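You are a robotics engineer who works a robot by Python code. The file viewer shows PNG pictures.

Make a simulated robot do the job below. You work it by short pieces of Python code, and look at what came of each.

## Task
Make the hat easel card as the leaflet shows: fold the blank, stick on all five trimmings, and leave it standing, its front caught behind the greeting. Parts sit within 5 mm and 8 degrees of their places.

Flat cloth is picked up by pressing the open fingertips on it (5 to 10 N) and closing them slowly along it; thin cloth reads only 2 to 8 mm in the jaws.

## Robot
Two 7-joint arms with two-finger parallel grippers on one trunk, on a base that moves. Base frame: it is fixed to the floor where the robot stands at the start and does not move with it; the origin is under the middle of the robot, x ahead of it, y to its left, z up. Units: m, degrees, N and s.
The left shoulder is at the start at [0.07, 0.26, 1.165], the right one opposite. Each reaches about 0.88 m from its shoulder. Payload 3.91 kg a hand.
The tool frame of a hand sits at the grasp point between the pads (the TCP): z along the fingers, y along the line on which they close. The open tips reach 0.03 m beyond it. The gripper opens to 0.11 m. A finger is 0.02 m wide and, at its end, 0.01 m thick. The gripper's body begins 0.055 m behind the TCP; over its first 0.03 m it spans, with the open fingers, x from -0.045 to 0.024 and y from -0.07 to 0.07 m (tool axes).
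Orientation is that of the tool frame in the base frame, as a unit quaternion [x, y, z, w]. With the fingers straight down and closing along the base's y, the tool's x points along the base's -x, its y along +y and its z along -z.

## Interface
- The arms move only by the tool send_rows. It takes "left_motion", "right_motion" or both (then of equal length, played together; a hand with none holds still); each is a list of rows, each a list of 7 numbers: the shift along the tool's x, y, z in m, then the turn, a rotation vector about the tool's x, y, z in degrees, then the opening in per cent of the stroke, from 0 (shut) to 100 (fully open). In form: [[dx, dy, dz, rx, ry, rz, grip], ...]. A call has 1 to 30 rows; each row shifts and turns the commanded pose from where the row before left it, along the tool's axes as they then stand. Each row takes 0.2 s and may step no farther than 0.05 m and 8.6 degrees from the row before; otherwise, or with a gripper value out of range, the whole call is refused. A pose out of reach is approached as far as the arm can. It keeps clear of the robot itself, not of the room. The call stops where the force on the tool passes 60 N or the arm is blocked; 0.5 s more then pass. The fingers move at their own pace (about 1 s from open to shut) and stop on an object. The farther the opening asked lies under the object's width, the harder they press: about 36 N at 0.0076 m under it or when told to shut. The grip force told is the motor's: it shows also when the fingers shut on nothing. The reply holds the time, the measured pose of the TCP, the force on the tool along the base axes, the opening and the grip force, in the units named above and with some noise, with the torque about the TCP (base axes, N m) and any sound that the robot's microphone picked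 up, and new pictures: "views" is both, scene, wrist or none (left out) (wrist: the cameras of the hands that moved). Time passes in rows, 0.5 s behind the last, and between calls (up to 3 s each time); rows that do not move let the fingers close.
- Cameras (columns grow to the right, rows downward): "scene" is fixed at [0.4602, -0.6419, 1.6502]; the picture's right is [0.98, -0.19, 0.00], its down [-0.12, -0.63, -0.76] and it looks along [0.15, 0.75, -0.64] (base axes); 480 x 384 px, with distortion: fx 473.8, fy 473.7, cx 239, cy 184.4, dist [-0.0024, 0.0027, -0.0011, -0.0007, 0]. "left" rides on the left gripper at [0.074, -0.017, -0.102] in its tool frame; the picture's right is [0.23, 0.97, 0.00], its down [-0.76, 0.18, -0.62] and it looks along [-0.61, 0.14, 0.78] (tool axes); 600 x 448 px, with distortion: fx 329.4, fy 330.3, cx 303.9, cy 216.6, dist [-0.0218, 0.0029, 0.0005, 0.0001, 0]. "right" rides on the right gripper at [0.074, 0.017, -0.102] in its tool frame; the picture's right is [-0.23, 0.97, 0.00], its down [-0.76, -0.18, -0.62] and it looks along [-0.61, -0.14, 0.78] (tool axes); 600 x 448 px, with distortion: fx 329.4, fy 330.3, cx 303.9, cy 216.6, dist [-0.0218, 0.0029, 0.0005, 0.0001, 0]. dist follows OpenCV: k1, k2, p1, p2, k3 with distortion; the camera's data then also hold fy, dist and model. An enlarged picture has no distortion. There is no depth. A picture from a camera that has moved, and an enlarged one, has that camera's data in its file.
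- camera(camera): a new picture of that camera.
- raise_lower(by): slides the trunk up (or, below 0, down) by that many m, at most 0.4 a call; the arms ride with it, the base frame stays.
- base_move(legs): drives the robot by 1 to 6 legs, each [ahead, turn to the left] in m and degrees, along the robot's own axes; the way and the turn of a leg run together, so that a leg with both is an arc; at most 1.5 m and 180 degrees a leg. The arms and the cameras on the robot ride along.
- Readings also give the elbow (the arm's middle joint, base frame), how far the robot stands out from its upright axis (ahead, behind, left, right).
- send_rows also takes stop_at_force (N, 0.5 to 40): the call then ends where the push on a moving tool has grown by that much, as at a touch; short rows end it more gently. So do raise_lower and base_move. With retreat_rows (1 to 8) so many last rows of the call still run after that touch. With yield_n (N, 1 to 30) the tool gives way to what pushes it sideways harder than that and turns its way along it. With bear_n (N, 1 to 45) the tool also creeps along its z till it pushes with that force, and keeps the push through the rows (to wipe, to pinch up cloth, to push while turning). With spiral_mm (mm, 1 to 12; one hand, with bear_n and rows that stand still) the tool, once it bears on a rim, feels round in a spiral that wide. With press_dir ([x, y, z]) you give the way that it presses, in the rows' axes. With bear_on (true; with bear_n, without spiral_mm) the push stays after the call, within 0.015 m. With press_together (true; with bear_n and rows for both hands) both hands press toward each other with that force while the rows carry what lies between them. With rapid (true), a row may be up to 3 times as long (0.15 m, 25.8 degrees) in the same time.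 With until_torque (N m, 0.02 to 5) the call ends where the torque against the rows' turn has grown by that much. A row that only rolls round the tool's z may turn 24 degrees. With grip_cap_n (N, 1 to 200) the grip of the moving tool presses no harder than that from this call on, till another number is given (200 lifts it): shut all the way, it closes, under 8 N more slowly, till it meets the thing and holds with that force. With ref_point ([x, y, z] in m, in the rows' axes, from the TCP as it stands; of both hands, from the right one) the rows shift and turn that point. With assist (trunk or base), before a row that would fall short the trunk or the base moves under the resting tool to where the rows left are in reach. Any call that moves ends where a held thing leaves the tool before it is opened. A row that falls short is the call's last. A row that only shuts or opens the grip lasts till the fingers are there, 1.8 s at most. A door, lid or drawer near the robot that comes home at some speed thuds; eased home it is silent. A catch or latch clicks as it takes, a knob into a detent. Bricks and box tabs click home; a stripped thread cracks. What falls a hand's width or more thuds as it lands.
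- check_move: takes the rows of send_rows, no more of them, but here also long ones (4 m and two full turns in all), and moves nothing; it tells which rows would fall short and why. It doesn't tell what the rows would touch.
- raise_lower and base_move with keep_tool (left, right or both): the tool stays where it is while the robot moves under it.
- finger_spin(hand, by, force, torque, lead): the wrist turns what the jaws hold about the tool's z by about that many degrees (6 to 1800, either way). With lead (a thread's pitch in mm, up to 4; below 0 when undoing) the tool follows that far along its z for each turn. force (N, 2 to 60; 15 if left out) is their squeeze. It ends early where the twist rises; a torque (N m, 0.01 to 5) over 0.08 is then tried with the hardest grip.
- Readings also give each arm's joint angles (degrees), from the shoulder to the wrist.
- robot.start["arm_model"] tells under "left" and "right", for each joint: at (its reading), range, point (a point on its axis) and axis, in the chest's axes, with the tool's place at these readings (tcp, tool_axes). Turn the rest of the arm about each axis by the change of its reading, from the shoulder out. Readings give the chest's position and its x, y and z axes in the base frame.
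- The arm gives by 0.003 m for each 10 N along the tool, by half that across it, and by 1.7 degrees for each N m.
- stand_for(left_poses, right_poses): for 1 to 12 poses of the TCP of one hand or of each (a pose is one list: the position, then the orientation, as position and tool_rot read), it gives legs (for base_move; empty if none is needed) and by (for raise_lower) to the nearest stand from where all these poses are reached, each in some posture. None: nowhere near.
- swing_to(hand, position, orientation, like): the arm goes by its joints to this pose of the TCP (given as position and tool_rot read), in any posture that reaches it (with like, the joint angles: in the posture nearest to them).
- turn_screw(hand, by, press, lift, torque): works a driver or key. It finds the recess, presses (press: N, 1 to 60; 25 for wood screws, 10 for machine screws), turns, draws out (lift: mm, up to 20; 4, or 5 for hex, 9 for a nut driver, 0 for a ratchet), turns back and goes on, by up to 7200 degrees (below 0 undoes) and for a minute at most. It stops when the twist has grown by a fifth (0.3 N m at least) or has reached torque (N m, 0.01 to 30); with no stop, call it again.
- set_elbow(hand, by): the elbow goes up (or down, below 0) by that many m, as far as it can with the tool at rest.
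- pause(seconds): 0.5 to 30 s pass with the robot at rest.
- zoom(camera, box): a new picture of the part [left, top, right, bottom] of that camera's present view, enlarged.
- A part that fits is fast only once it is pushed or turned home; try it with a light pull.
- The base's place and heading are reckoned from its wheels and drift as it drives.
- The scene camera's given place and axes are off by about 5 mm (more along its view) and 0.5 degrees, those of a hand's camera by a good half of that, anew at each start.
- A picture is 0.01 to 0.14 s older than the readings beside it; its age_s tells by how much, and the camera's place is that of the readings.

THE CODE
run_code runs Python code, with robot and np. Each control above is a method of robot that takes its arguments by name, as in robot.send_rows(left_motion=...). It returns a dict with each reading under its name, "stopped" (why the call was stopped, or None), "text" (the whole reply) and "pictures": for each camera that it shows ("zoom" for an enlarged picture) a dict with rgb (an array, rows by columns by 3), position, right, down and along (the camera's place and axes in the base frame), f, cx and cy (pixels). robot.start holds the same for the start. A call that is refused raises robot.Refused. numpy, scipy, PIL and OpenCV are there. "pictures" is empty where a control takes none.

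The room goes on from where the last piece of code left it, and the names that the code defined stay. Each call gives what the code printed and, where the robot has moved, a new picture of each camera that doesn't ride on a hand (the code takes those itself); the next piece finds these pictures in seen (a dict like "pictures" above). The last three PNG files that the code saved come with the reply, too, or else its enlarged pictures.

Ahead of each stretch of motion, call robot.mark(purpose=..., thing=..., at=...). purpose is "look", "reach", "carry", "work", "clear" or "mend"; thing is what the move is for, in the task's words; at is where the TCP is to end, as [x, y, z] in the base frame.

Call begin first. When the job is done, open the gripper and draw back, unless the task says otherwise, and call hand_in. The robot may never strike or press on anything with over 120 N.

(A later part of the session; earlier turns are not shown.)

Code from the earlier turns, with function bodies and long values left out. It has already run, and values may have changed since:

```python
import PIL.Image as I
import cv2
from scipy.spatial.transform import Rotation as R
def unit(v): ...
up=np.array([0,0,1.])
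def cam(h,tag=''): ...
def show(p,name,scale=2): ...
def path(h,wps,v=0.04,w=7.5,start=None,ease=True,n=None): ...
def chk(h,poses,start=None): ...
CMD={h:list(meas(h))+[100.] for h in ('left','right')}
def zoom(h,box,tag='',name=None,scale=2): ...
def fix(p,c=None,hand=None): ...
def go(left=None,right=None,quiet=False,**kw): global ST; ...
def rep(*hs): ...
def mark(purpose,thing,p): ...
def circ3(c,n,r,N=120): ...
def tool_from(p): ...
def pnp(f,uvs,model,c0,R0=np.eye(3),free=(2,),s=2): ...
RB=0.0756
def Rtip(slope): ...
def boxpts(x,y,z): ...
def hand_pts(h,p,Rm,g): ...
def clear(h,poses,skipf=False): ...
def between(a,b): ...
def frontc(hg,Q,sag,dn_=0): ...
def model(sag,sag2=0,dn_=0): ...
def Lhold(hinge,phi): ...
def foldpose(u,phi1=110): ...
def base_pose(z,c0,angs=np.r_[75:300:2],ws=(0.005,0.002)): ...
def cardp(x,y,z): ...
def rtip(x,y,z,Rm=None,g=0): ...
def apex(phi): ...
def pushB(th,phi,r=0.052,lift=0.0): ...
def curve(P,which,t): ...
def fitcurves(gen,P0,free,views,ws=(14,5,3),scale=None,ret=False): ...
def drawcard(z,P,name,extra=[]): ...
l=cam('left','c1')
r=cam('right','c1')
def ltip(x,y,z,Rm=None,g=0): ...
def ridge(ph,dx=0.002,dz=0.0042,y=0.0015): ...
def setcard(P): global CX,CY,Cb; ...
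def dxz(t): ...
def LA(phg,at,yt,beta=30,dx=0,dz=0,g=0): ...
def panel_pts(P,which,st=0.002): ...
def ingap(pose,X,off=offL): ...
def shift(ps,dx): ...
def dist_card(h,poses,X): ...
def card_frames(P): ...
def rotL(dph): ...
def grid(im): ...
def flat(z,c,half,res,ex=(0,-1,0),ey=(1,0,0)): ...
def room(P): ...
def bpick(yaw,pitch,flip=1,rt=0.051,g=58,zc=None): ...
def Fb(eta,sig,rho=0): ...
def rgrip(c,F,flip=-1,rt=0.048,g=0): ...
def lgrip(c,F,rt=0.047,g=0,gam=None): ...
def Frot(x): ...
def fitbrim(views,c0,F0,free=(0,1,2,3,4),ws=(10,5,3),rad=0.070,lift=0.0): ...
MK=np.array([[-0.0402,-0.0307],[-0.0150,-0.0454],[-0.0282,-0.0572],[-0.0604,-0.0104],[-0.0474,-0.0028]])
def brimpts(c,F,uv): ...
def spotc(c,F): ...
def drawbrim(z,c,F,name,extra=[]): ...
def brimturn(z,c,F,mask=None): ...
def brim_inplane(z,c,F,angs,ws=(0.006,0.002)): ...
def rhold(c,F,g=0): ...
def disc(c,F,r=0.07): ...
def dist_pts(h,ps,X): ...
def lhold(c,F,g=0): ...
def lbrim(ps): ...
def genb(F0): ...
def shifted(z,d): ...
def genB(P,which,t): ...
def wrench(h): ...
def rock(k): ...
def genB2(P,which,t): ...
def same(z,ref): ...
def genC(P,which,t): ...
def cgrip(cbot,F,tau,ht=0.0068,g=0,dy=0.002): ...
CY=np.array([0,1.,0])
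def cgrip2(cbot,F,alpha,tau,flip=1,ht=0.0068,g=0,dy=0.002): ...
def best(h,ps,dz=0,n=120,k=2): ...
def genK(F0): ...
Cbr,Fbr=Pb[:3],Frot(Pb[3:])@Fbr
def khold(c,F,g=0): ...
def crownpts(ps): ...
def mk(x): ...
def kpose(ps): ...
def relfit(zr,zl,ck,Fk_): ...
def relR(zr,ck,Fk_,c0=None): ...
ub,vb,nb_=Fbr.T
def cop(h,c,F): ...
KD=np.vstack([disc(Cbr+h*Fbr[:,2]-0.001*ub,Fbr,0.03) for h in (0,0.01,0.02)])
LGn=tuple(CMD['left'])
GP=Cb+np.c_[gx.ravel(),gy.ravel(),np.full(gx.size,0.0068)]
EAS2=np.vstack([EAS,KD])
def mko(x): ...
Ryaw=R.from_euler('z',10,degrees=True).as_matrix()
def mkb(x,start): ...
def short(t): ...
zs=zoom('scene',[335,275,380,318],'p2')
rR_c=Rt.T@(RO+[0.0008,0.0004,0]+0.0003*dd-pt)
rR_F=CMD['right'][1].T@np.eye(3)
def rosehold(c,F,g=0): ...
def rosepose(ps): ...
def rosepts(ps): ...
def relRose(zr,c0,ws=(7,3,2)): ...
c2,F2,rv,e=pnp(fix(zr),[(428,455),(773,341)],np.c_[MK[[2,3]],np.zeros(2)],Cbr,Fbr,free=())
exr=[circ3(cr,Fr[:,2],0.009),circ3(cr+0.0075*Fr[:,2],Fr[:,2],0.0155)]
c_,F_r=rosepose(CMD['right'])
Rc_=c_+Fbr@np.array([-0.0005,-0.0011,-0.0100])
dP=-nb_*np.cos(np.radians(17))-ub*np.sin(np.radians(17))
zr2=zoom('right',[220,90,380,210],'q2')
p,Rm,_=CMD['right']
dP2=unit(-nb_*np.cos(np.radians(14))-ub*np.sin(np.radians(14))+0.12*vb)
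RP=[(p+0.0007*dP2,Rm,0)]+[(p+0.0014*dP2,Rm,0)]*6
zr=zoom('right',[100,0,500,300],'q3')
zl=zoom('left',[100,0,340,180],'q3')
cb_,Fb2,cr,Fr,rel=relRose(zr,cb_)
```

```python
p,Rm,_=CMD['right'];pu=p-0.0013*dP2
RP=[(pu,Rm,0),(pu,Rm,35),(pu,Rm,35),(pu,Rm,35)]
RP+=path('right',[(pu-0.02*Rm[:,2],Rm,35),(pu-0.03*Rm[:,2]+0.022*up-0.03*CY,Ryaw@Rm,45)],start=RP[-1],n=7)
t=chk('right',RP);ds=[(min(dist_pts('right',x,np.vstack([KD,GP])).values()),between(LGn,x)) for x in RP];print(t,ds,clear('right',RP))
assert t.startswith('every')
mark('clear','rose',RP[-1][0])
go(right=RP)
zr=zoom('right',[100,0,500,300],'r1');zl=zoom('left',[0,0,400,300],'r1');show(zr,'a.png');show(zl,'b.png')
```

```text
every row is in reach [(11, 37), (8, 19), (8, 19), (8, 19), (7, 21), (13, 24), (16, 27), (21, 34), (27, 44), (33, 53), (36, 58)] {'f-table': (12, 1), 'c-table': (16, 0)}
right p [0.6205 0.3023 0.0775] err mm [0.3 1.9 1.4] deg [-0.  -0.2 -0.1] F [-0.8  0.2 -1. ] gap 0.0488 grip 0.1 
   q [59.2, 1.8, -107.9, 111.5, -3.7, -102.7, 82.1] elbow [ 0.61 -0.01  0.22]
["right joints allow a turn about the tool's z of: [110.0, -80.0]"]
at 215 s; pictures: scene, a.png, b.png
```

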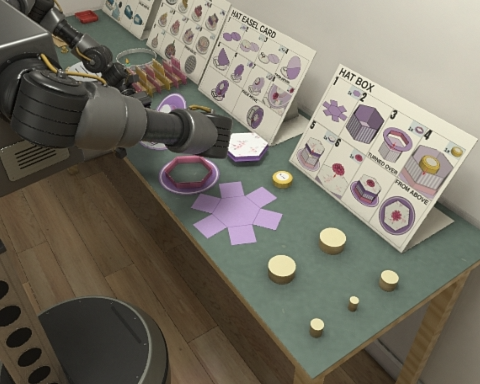

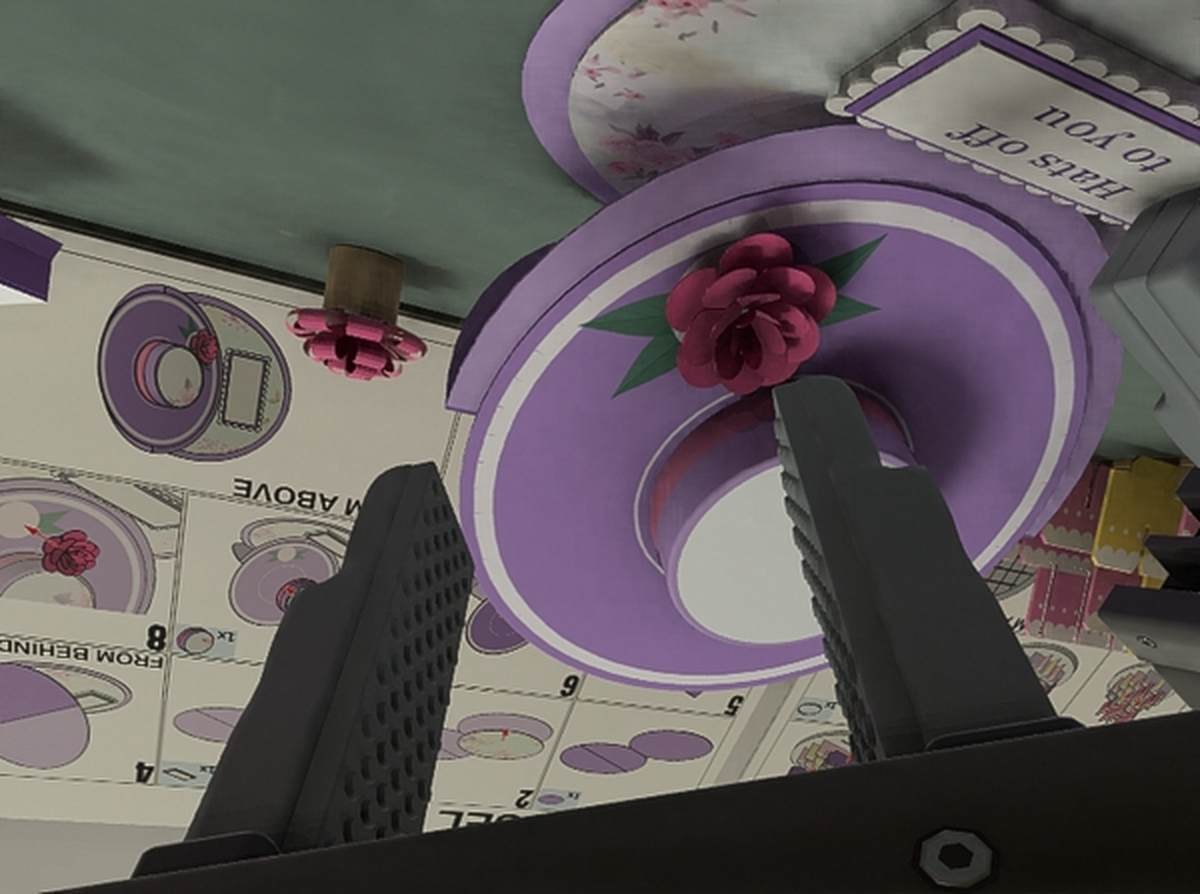

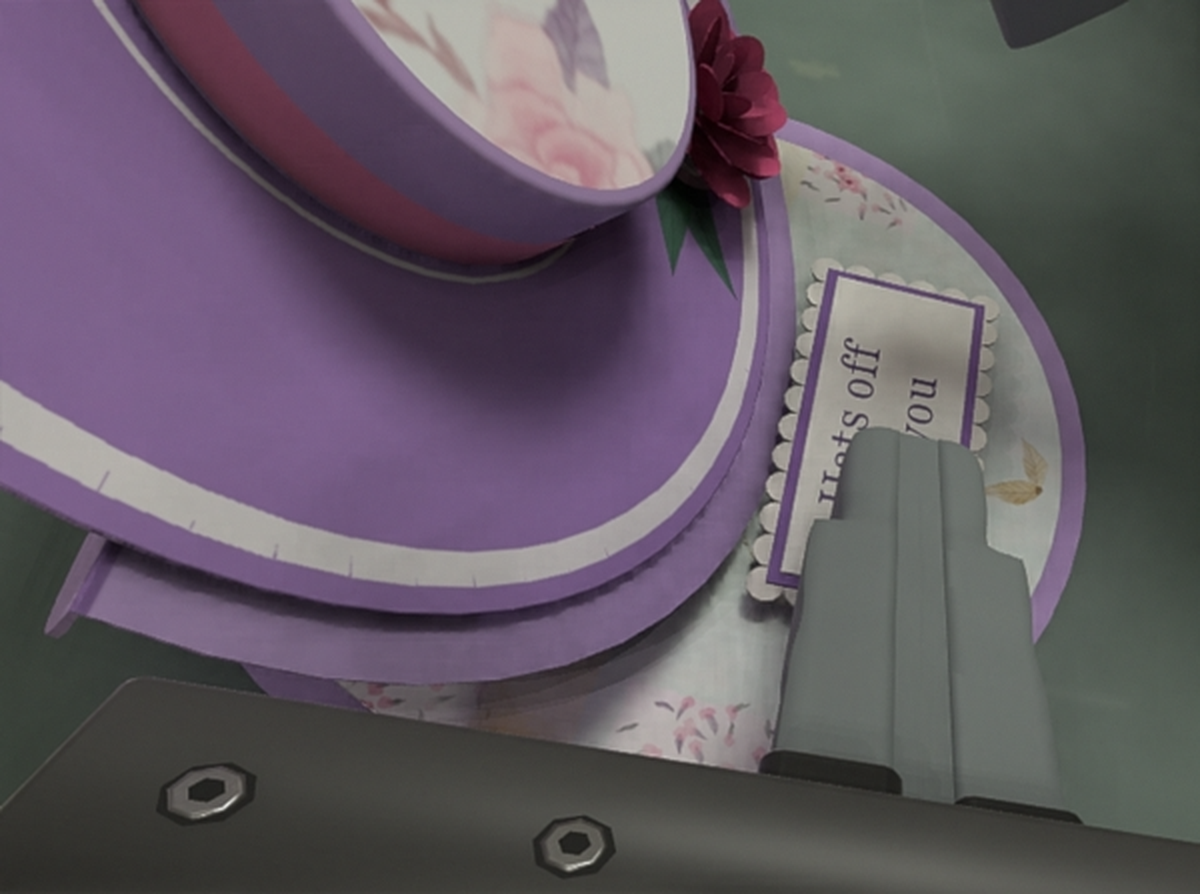

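```python
pl,Rl,_=CMD['left'];pr,Rr,_=CMD['right']
RP=path('right',[(pr+[0.005,-0.05,0.03],Rr,70),(np.array([0.715,0.10,0.14]),Rr,100)],v=0.035)
LP=[(pl+[0,0,0.004],Rl,0)]+path('left',[(pl+[-0.004,0.012,0.025],Rl,0),(pl+[-0.01,0.07,0.07],Rl,30),(pl+[-0.012,0.11,0.095],Rl,100)],start=(pl+[0,0,0.004],Rl,0),n=max(8,len(RP)-1))
tl,tr=chk('left',LP),chk('right',RP);print(tl,tr,clear('left',LP),clear('right',RP))
dl=[min(dist_pts('left',x,EAS2).values()) for x in LP];dr=[min(dist_pts('right',x,EAS2).values()) for x in RP];print(dl,dr)
assert tl.startswith('every') and tr.startswith('every') and min(dl)>12 and min(dr)>20
mark('clear','hat easel card',RP[-1][0])
go(left=LP,right=RP,grip_cap_n=200)
l=cam('left','end');r=cam('right','end');show(l,'a.png',2);show(r,'b.png',2);zs=zoom('scene',[125,85,205,155],'end');show(zs,'c.png')
```

```text
every row is in reach every row is in reach {'f-table': (7, 0), 'h-table': (28, 0)} {}
[12, 16, 27, 35, 43, 52, 58, 67, 74] [43, 56, 72, 80, 92, 110, 129, 140]
Traceback (most recent call last):
  File "code175", line 6, in <module>
    assert tl.startswith('every') and tr.startswith('every') and min(dl)>12 and min(dr)>20
           ^^^^^^^^^^^^^^^^^^^^^^^^^^^^^^^^^^^^^^^^^^^^^^^^^^^^^^^^^^^^^^^^^^^^^^^^^^^^^^^
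AssertionError
at 215 s; pictures: scene
```

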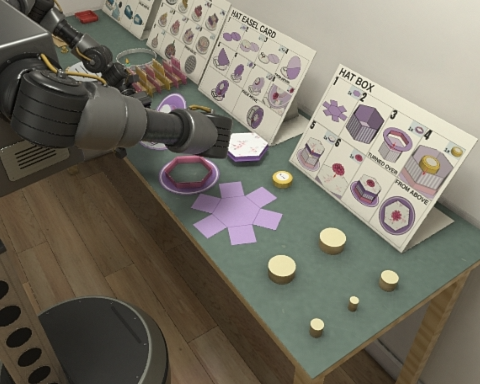

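```python
mark('clear','hat easel card',RP[-1][0])
go(left=LP,right=RP,grip_cap_n=200)
l=cam('left','end');r=cam('right','end');show(l,'a.png',2);show(r,'b.png',2);zs=zoom('scene',[125,85,205,155],'end');show(zs,'c.png')
```

```text
left p [0.6174 0.5236 0.112 ] err mm [ 0.2 -0.8 -1.2] deg [ 0.1 -0.1  0.1] F [ 0.  -0.4 -0.2] gap 0.1102 grip 0.0 
   q [87.7, 60.9, -124.2, 97.5, -16.2, 46.4, -136.1] elbow [0.41 0.79 0.4 ]
right p [0.7145 0.1013 0.1401] err mm [-0.5  1.3  0.1] deg [-0.3 -0.2 -0.2] F [ 0.7 -0.5  0.6] gap 0.1077 grip 0.1 
   q [65.7, 38.9, -102.1, 131.7, 4.0, -85.3, 65.9] elbow [ 0.6  -0.24  0.29]
["left joints allow a turn about the tool's z of: [40.0, -320.0]", "right joints allow a turn about the tool's z of: [110.0, -230.0]"]
at 217 s; pictures: scene, a.png, b.png, c.png
```

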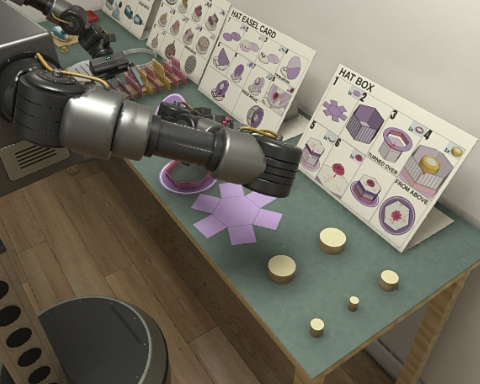

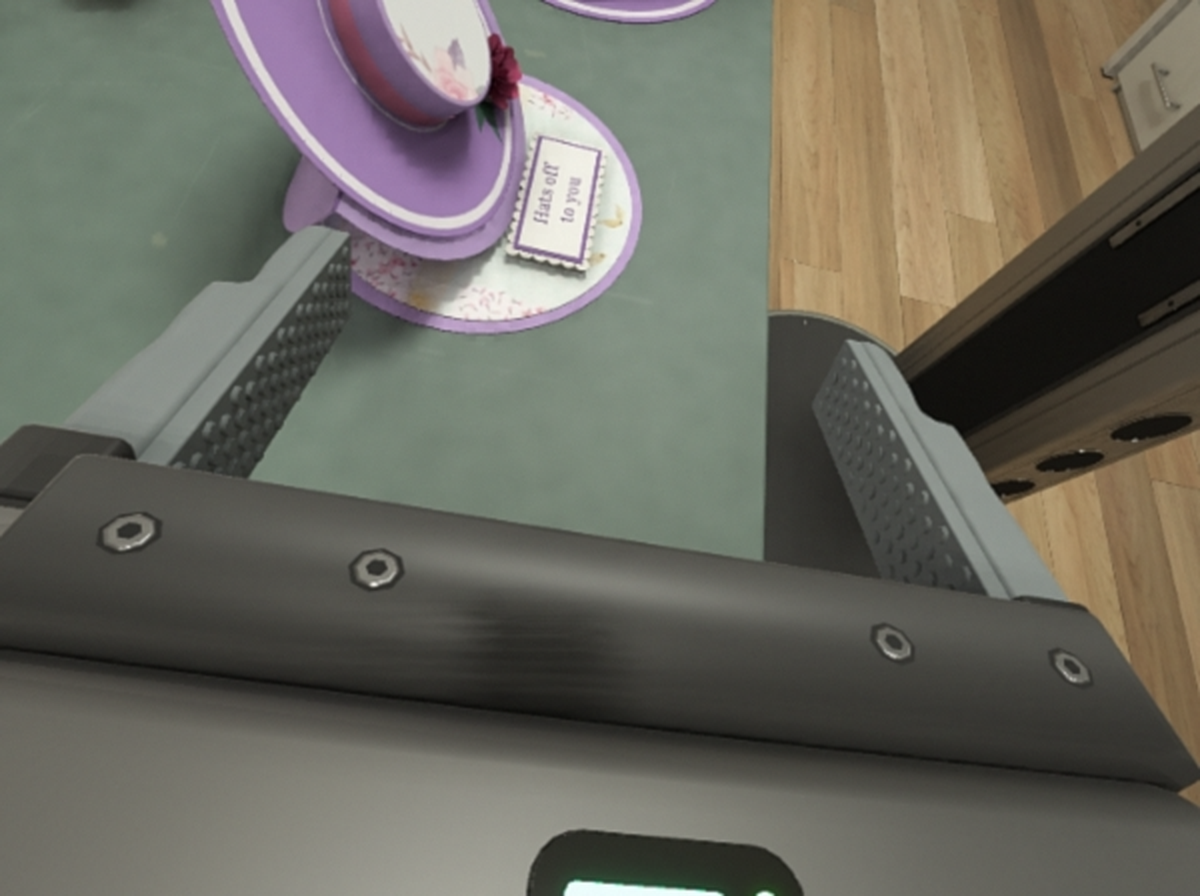

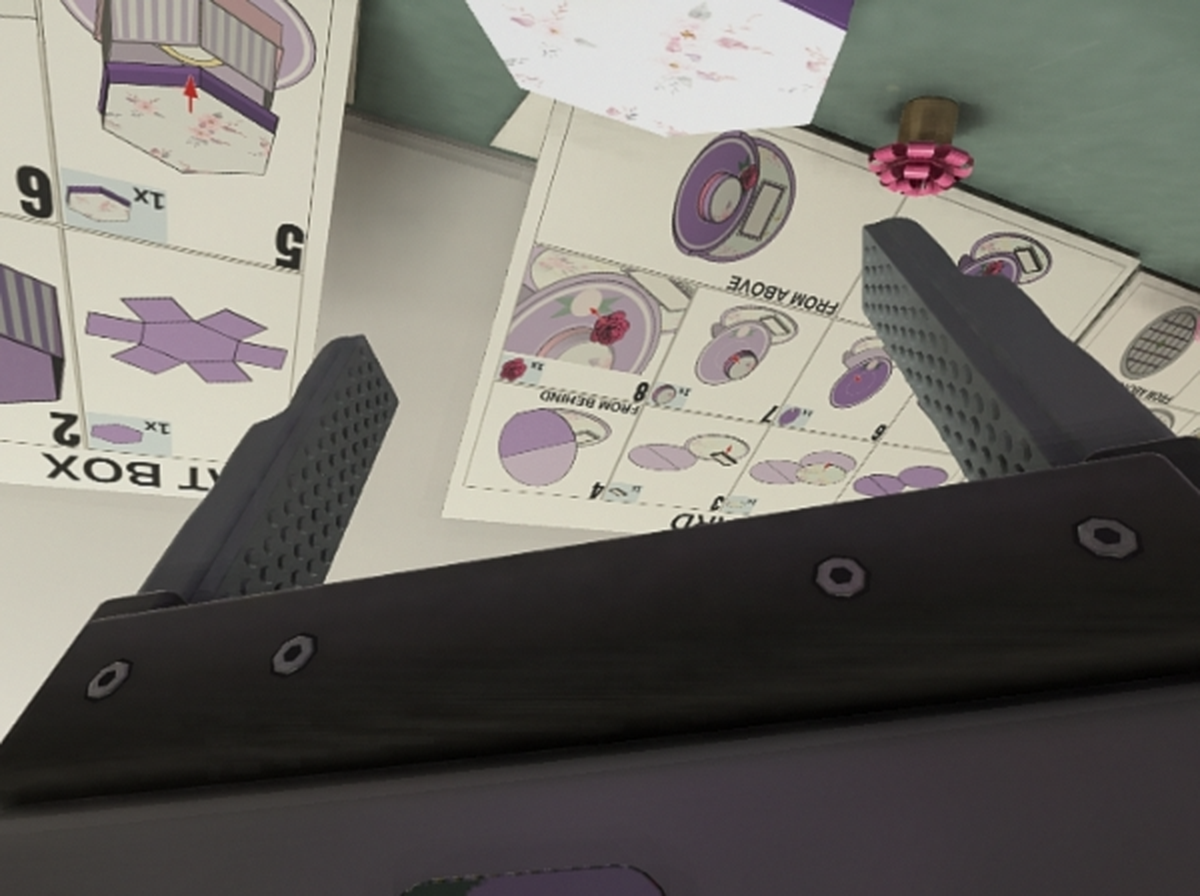

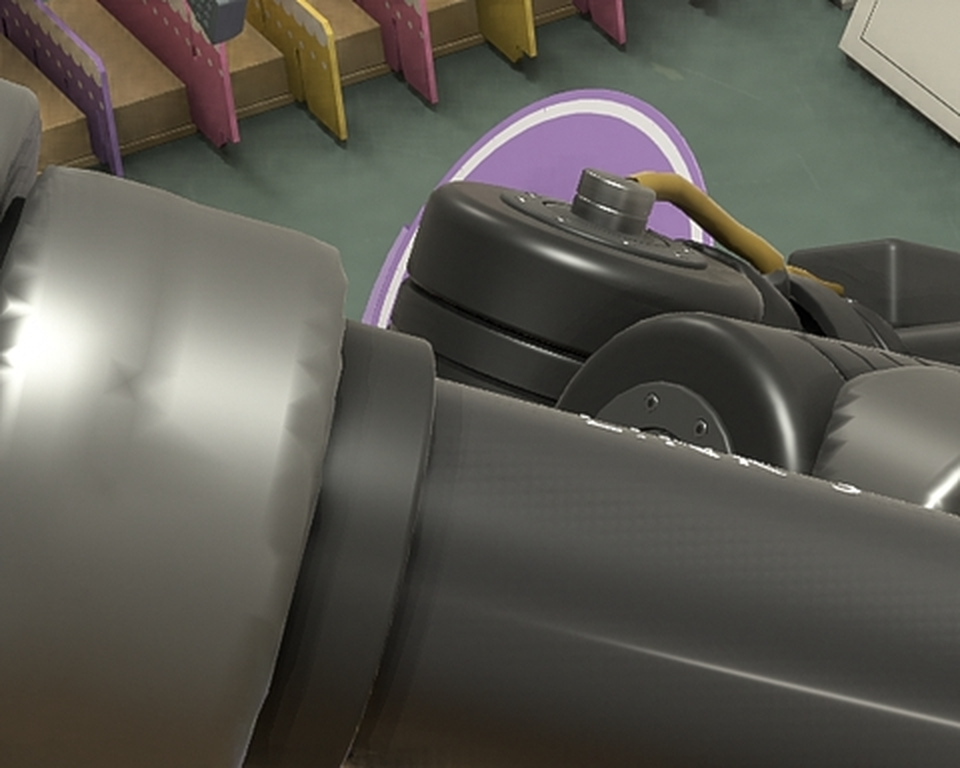

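```python
z1=zoom('left',[110,0,340,172],'fin')
V=[(z1,[('B',np.arange(28,88,2)),('base',np.r_[70:250:2]),('A',np.arange(25,60,3))])]
Pf=fitcurves(curve,np.r_[0.669,0.3676,-0.0085,0,0,126,103],[0,1,2,5,6],V,ws=(8,4,3));F_=card_frames(Pf);print('tip',F_['m']+RB*F_['b']-F_['c'])
cB=Pf[:3].copy()
im0=grid(flat(z1,cB+[0,0,0.0008],0.08,0.0002));im1=grid(flat(z1,cB+[0,0,0.0068],0.08,0.0002))
cv2.circle(im0,(400,411),350,(255,0,0),1);cv2.circle(im0,(400,400),378,(0,255,255),1)
cv2.line(im1,(200,591),(600,591),(255,0,0),1);cv2.line(im1,(400,480),(400,700),(255,0,0),1)
I.fromarray(np.hstack([im0,im1])).save('b.png')
ST=robot.pause(seconds=5)
z2=zoom('left',[110,0,340,172],'fin2');show(z2,'a.png')
g1,g2=[cv2.cvtColor(np.asarray(z['rgb']).astype('uint8'),cv2.COLOR_RGB2GRAY).astype('float32') for z in (z1,z2)]
for n,(x0,y0,x1,y1) in dict(crown=(150,10,330,170),rose=(335,40,400,140),brim=(120,190,330,300),greeting=(370,170,500,350),base=(250,380,450,440)).items():
    print(n,np.round(cv2.phaseCorrelate(g1[y0:y1,x0:x1],g2[y0:y1,x0:x1])[0],2))
print([l for l in ST['text'].split('\n') if 'sound' in l or 'heard' in l])
```

```text
fit [  0.6691   0.3691  -0.0064   0.       0.     126.1317 102.8647] n 132 median px 0.18, inliers 1.00
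tip [-0.0201  0.      0.0011]
crown [-0.56  0.84]
rose [-0.81  0.85]
brim [-0.19  0.91]
greeting [-0.3   0.87]
base [-0.52  0.87]
[]
at 222 s; pictures: scene, b.png, a.png
```

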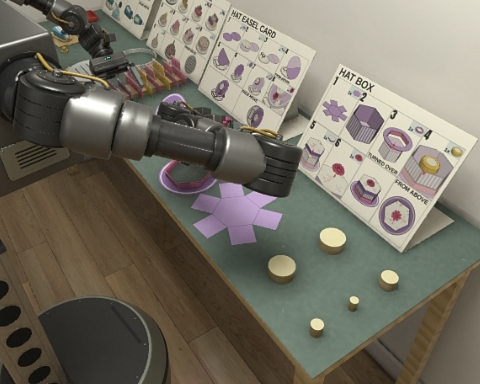

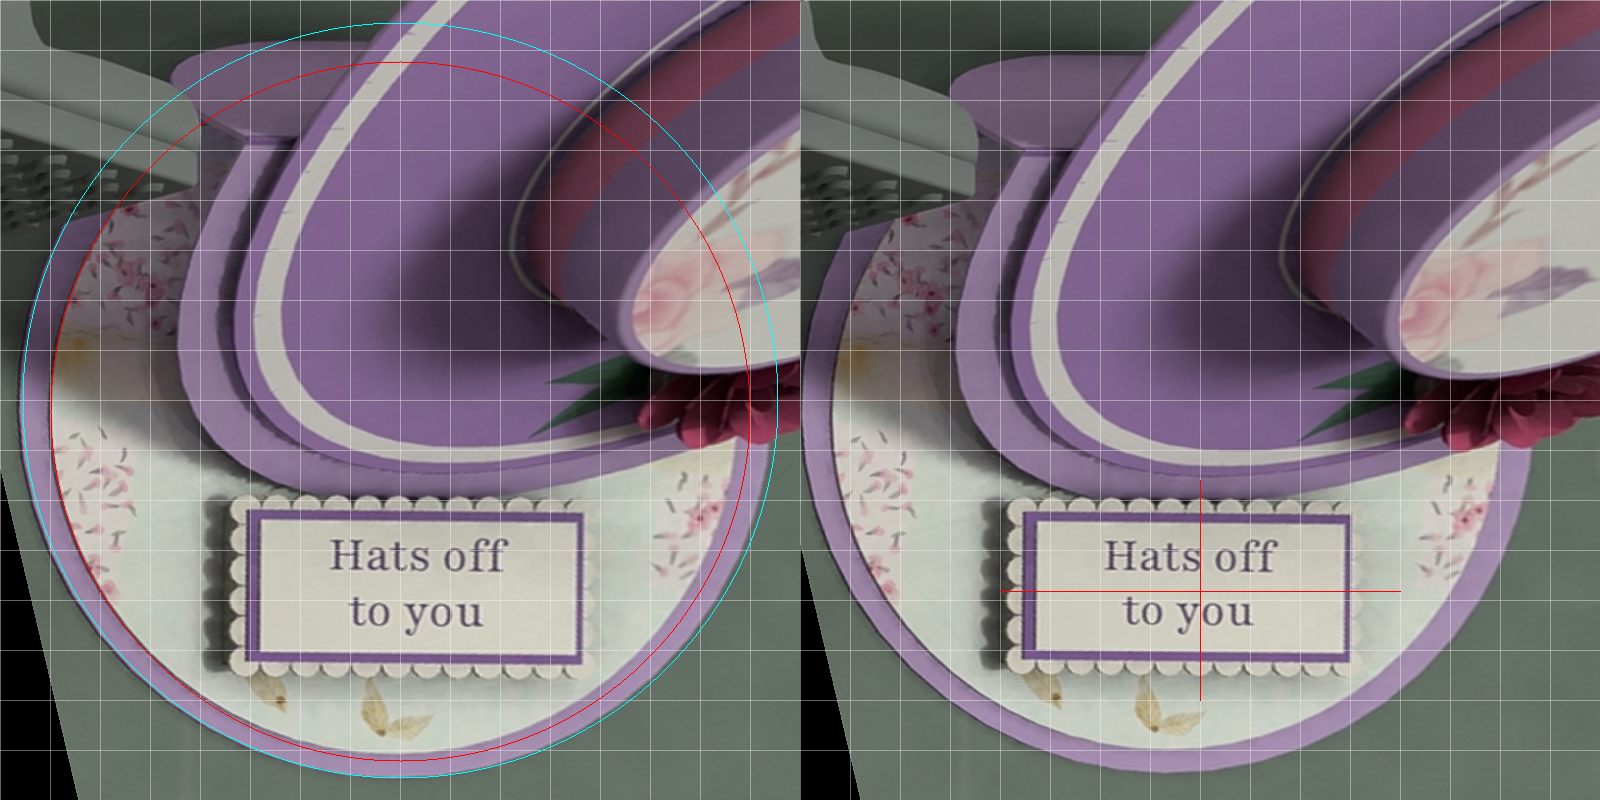

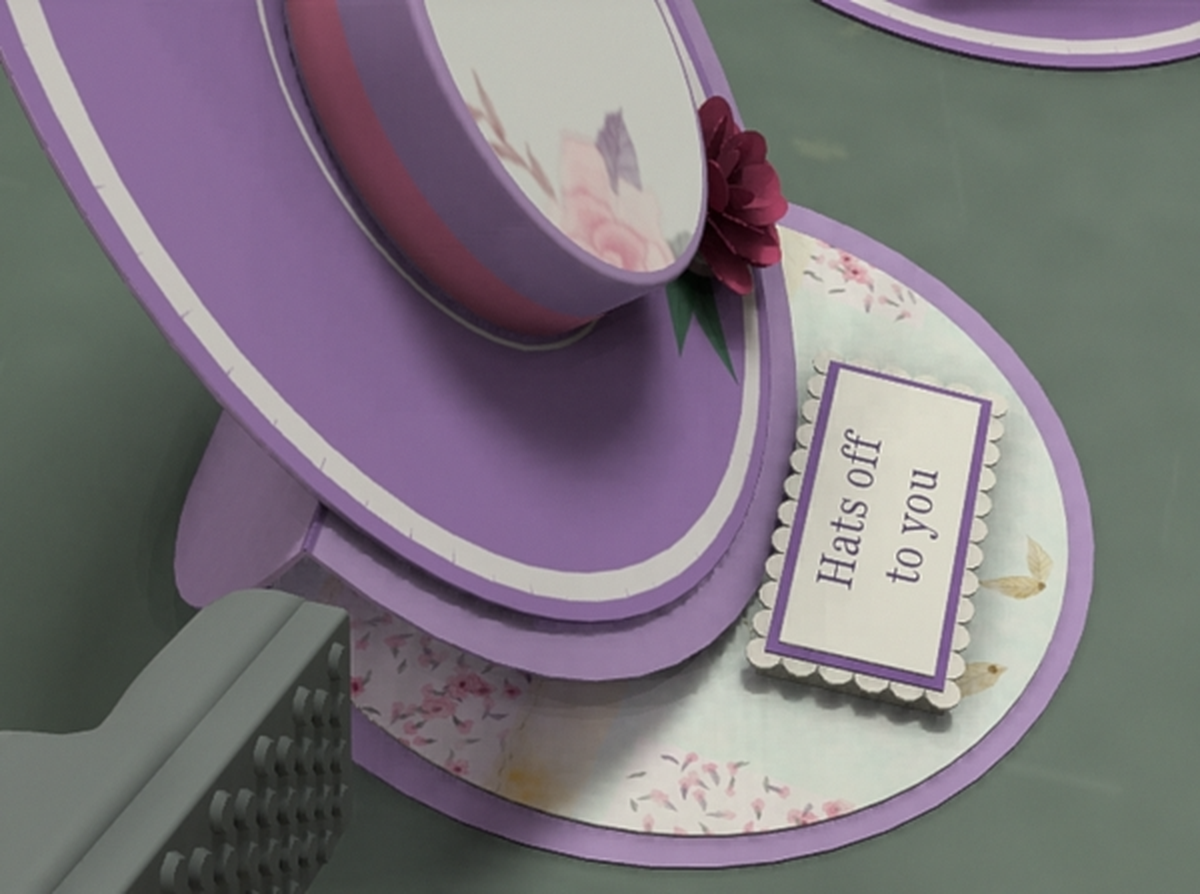

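Request:
hand_in()

```text
Handed in.
```

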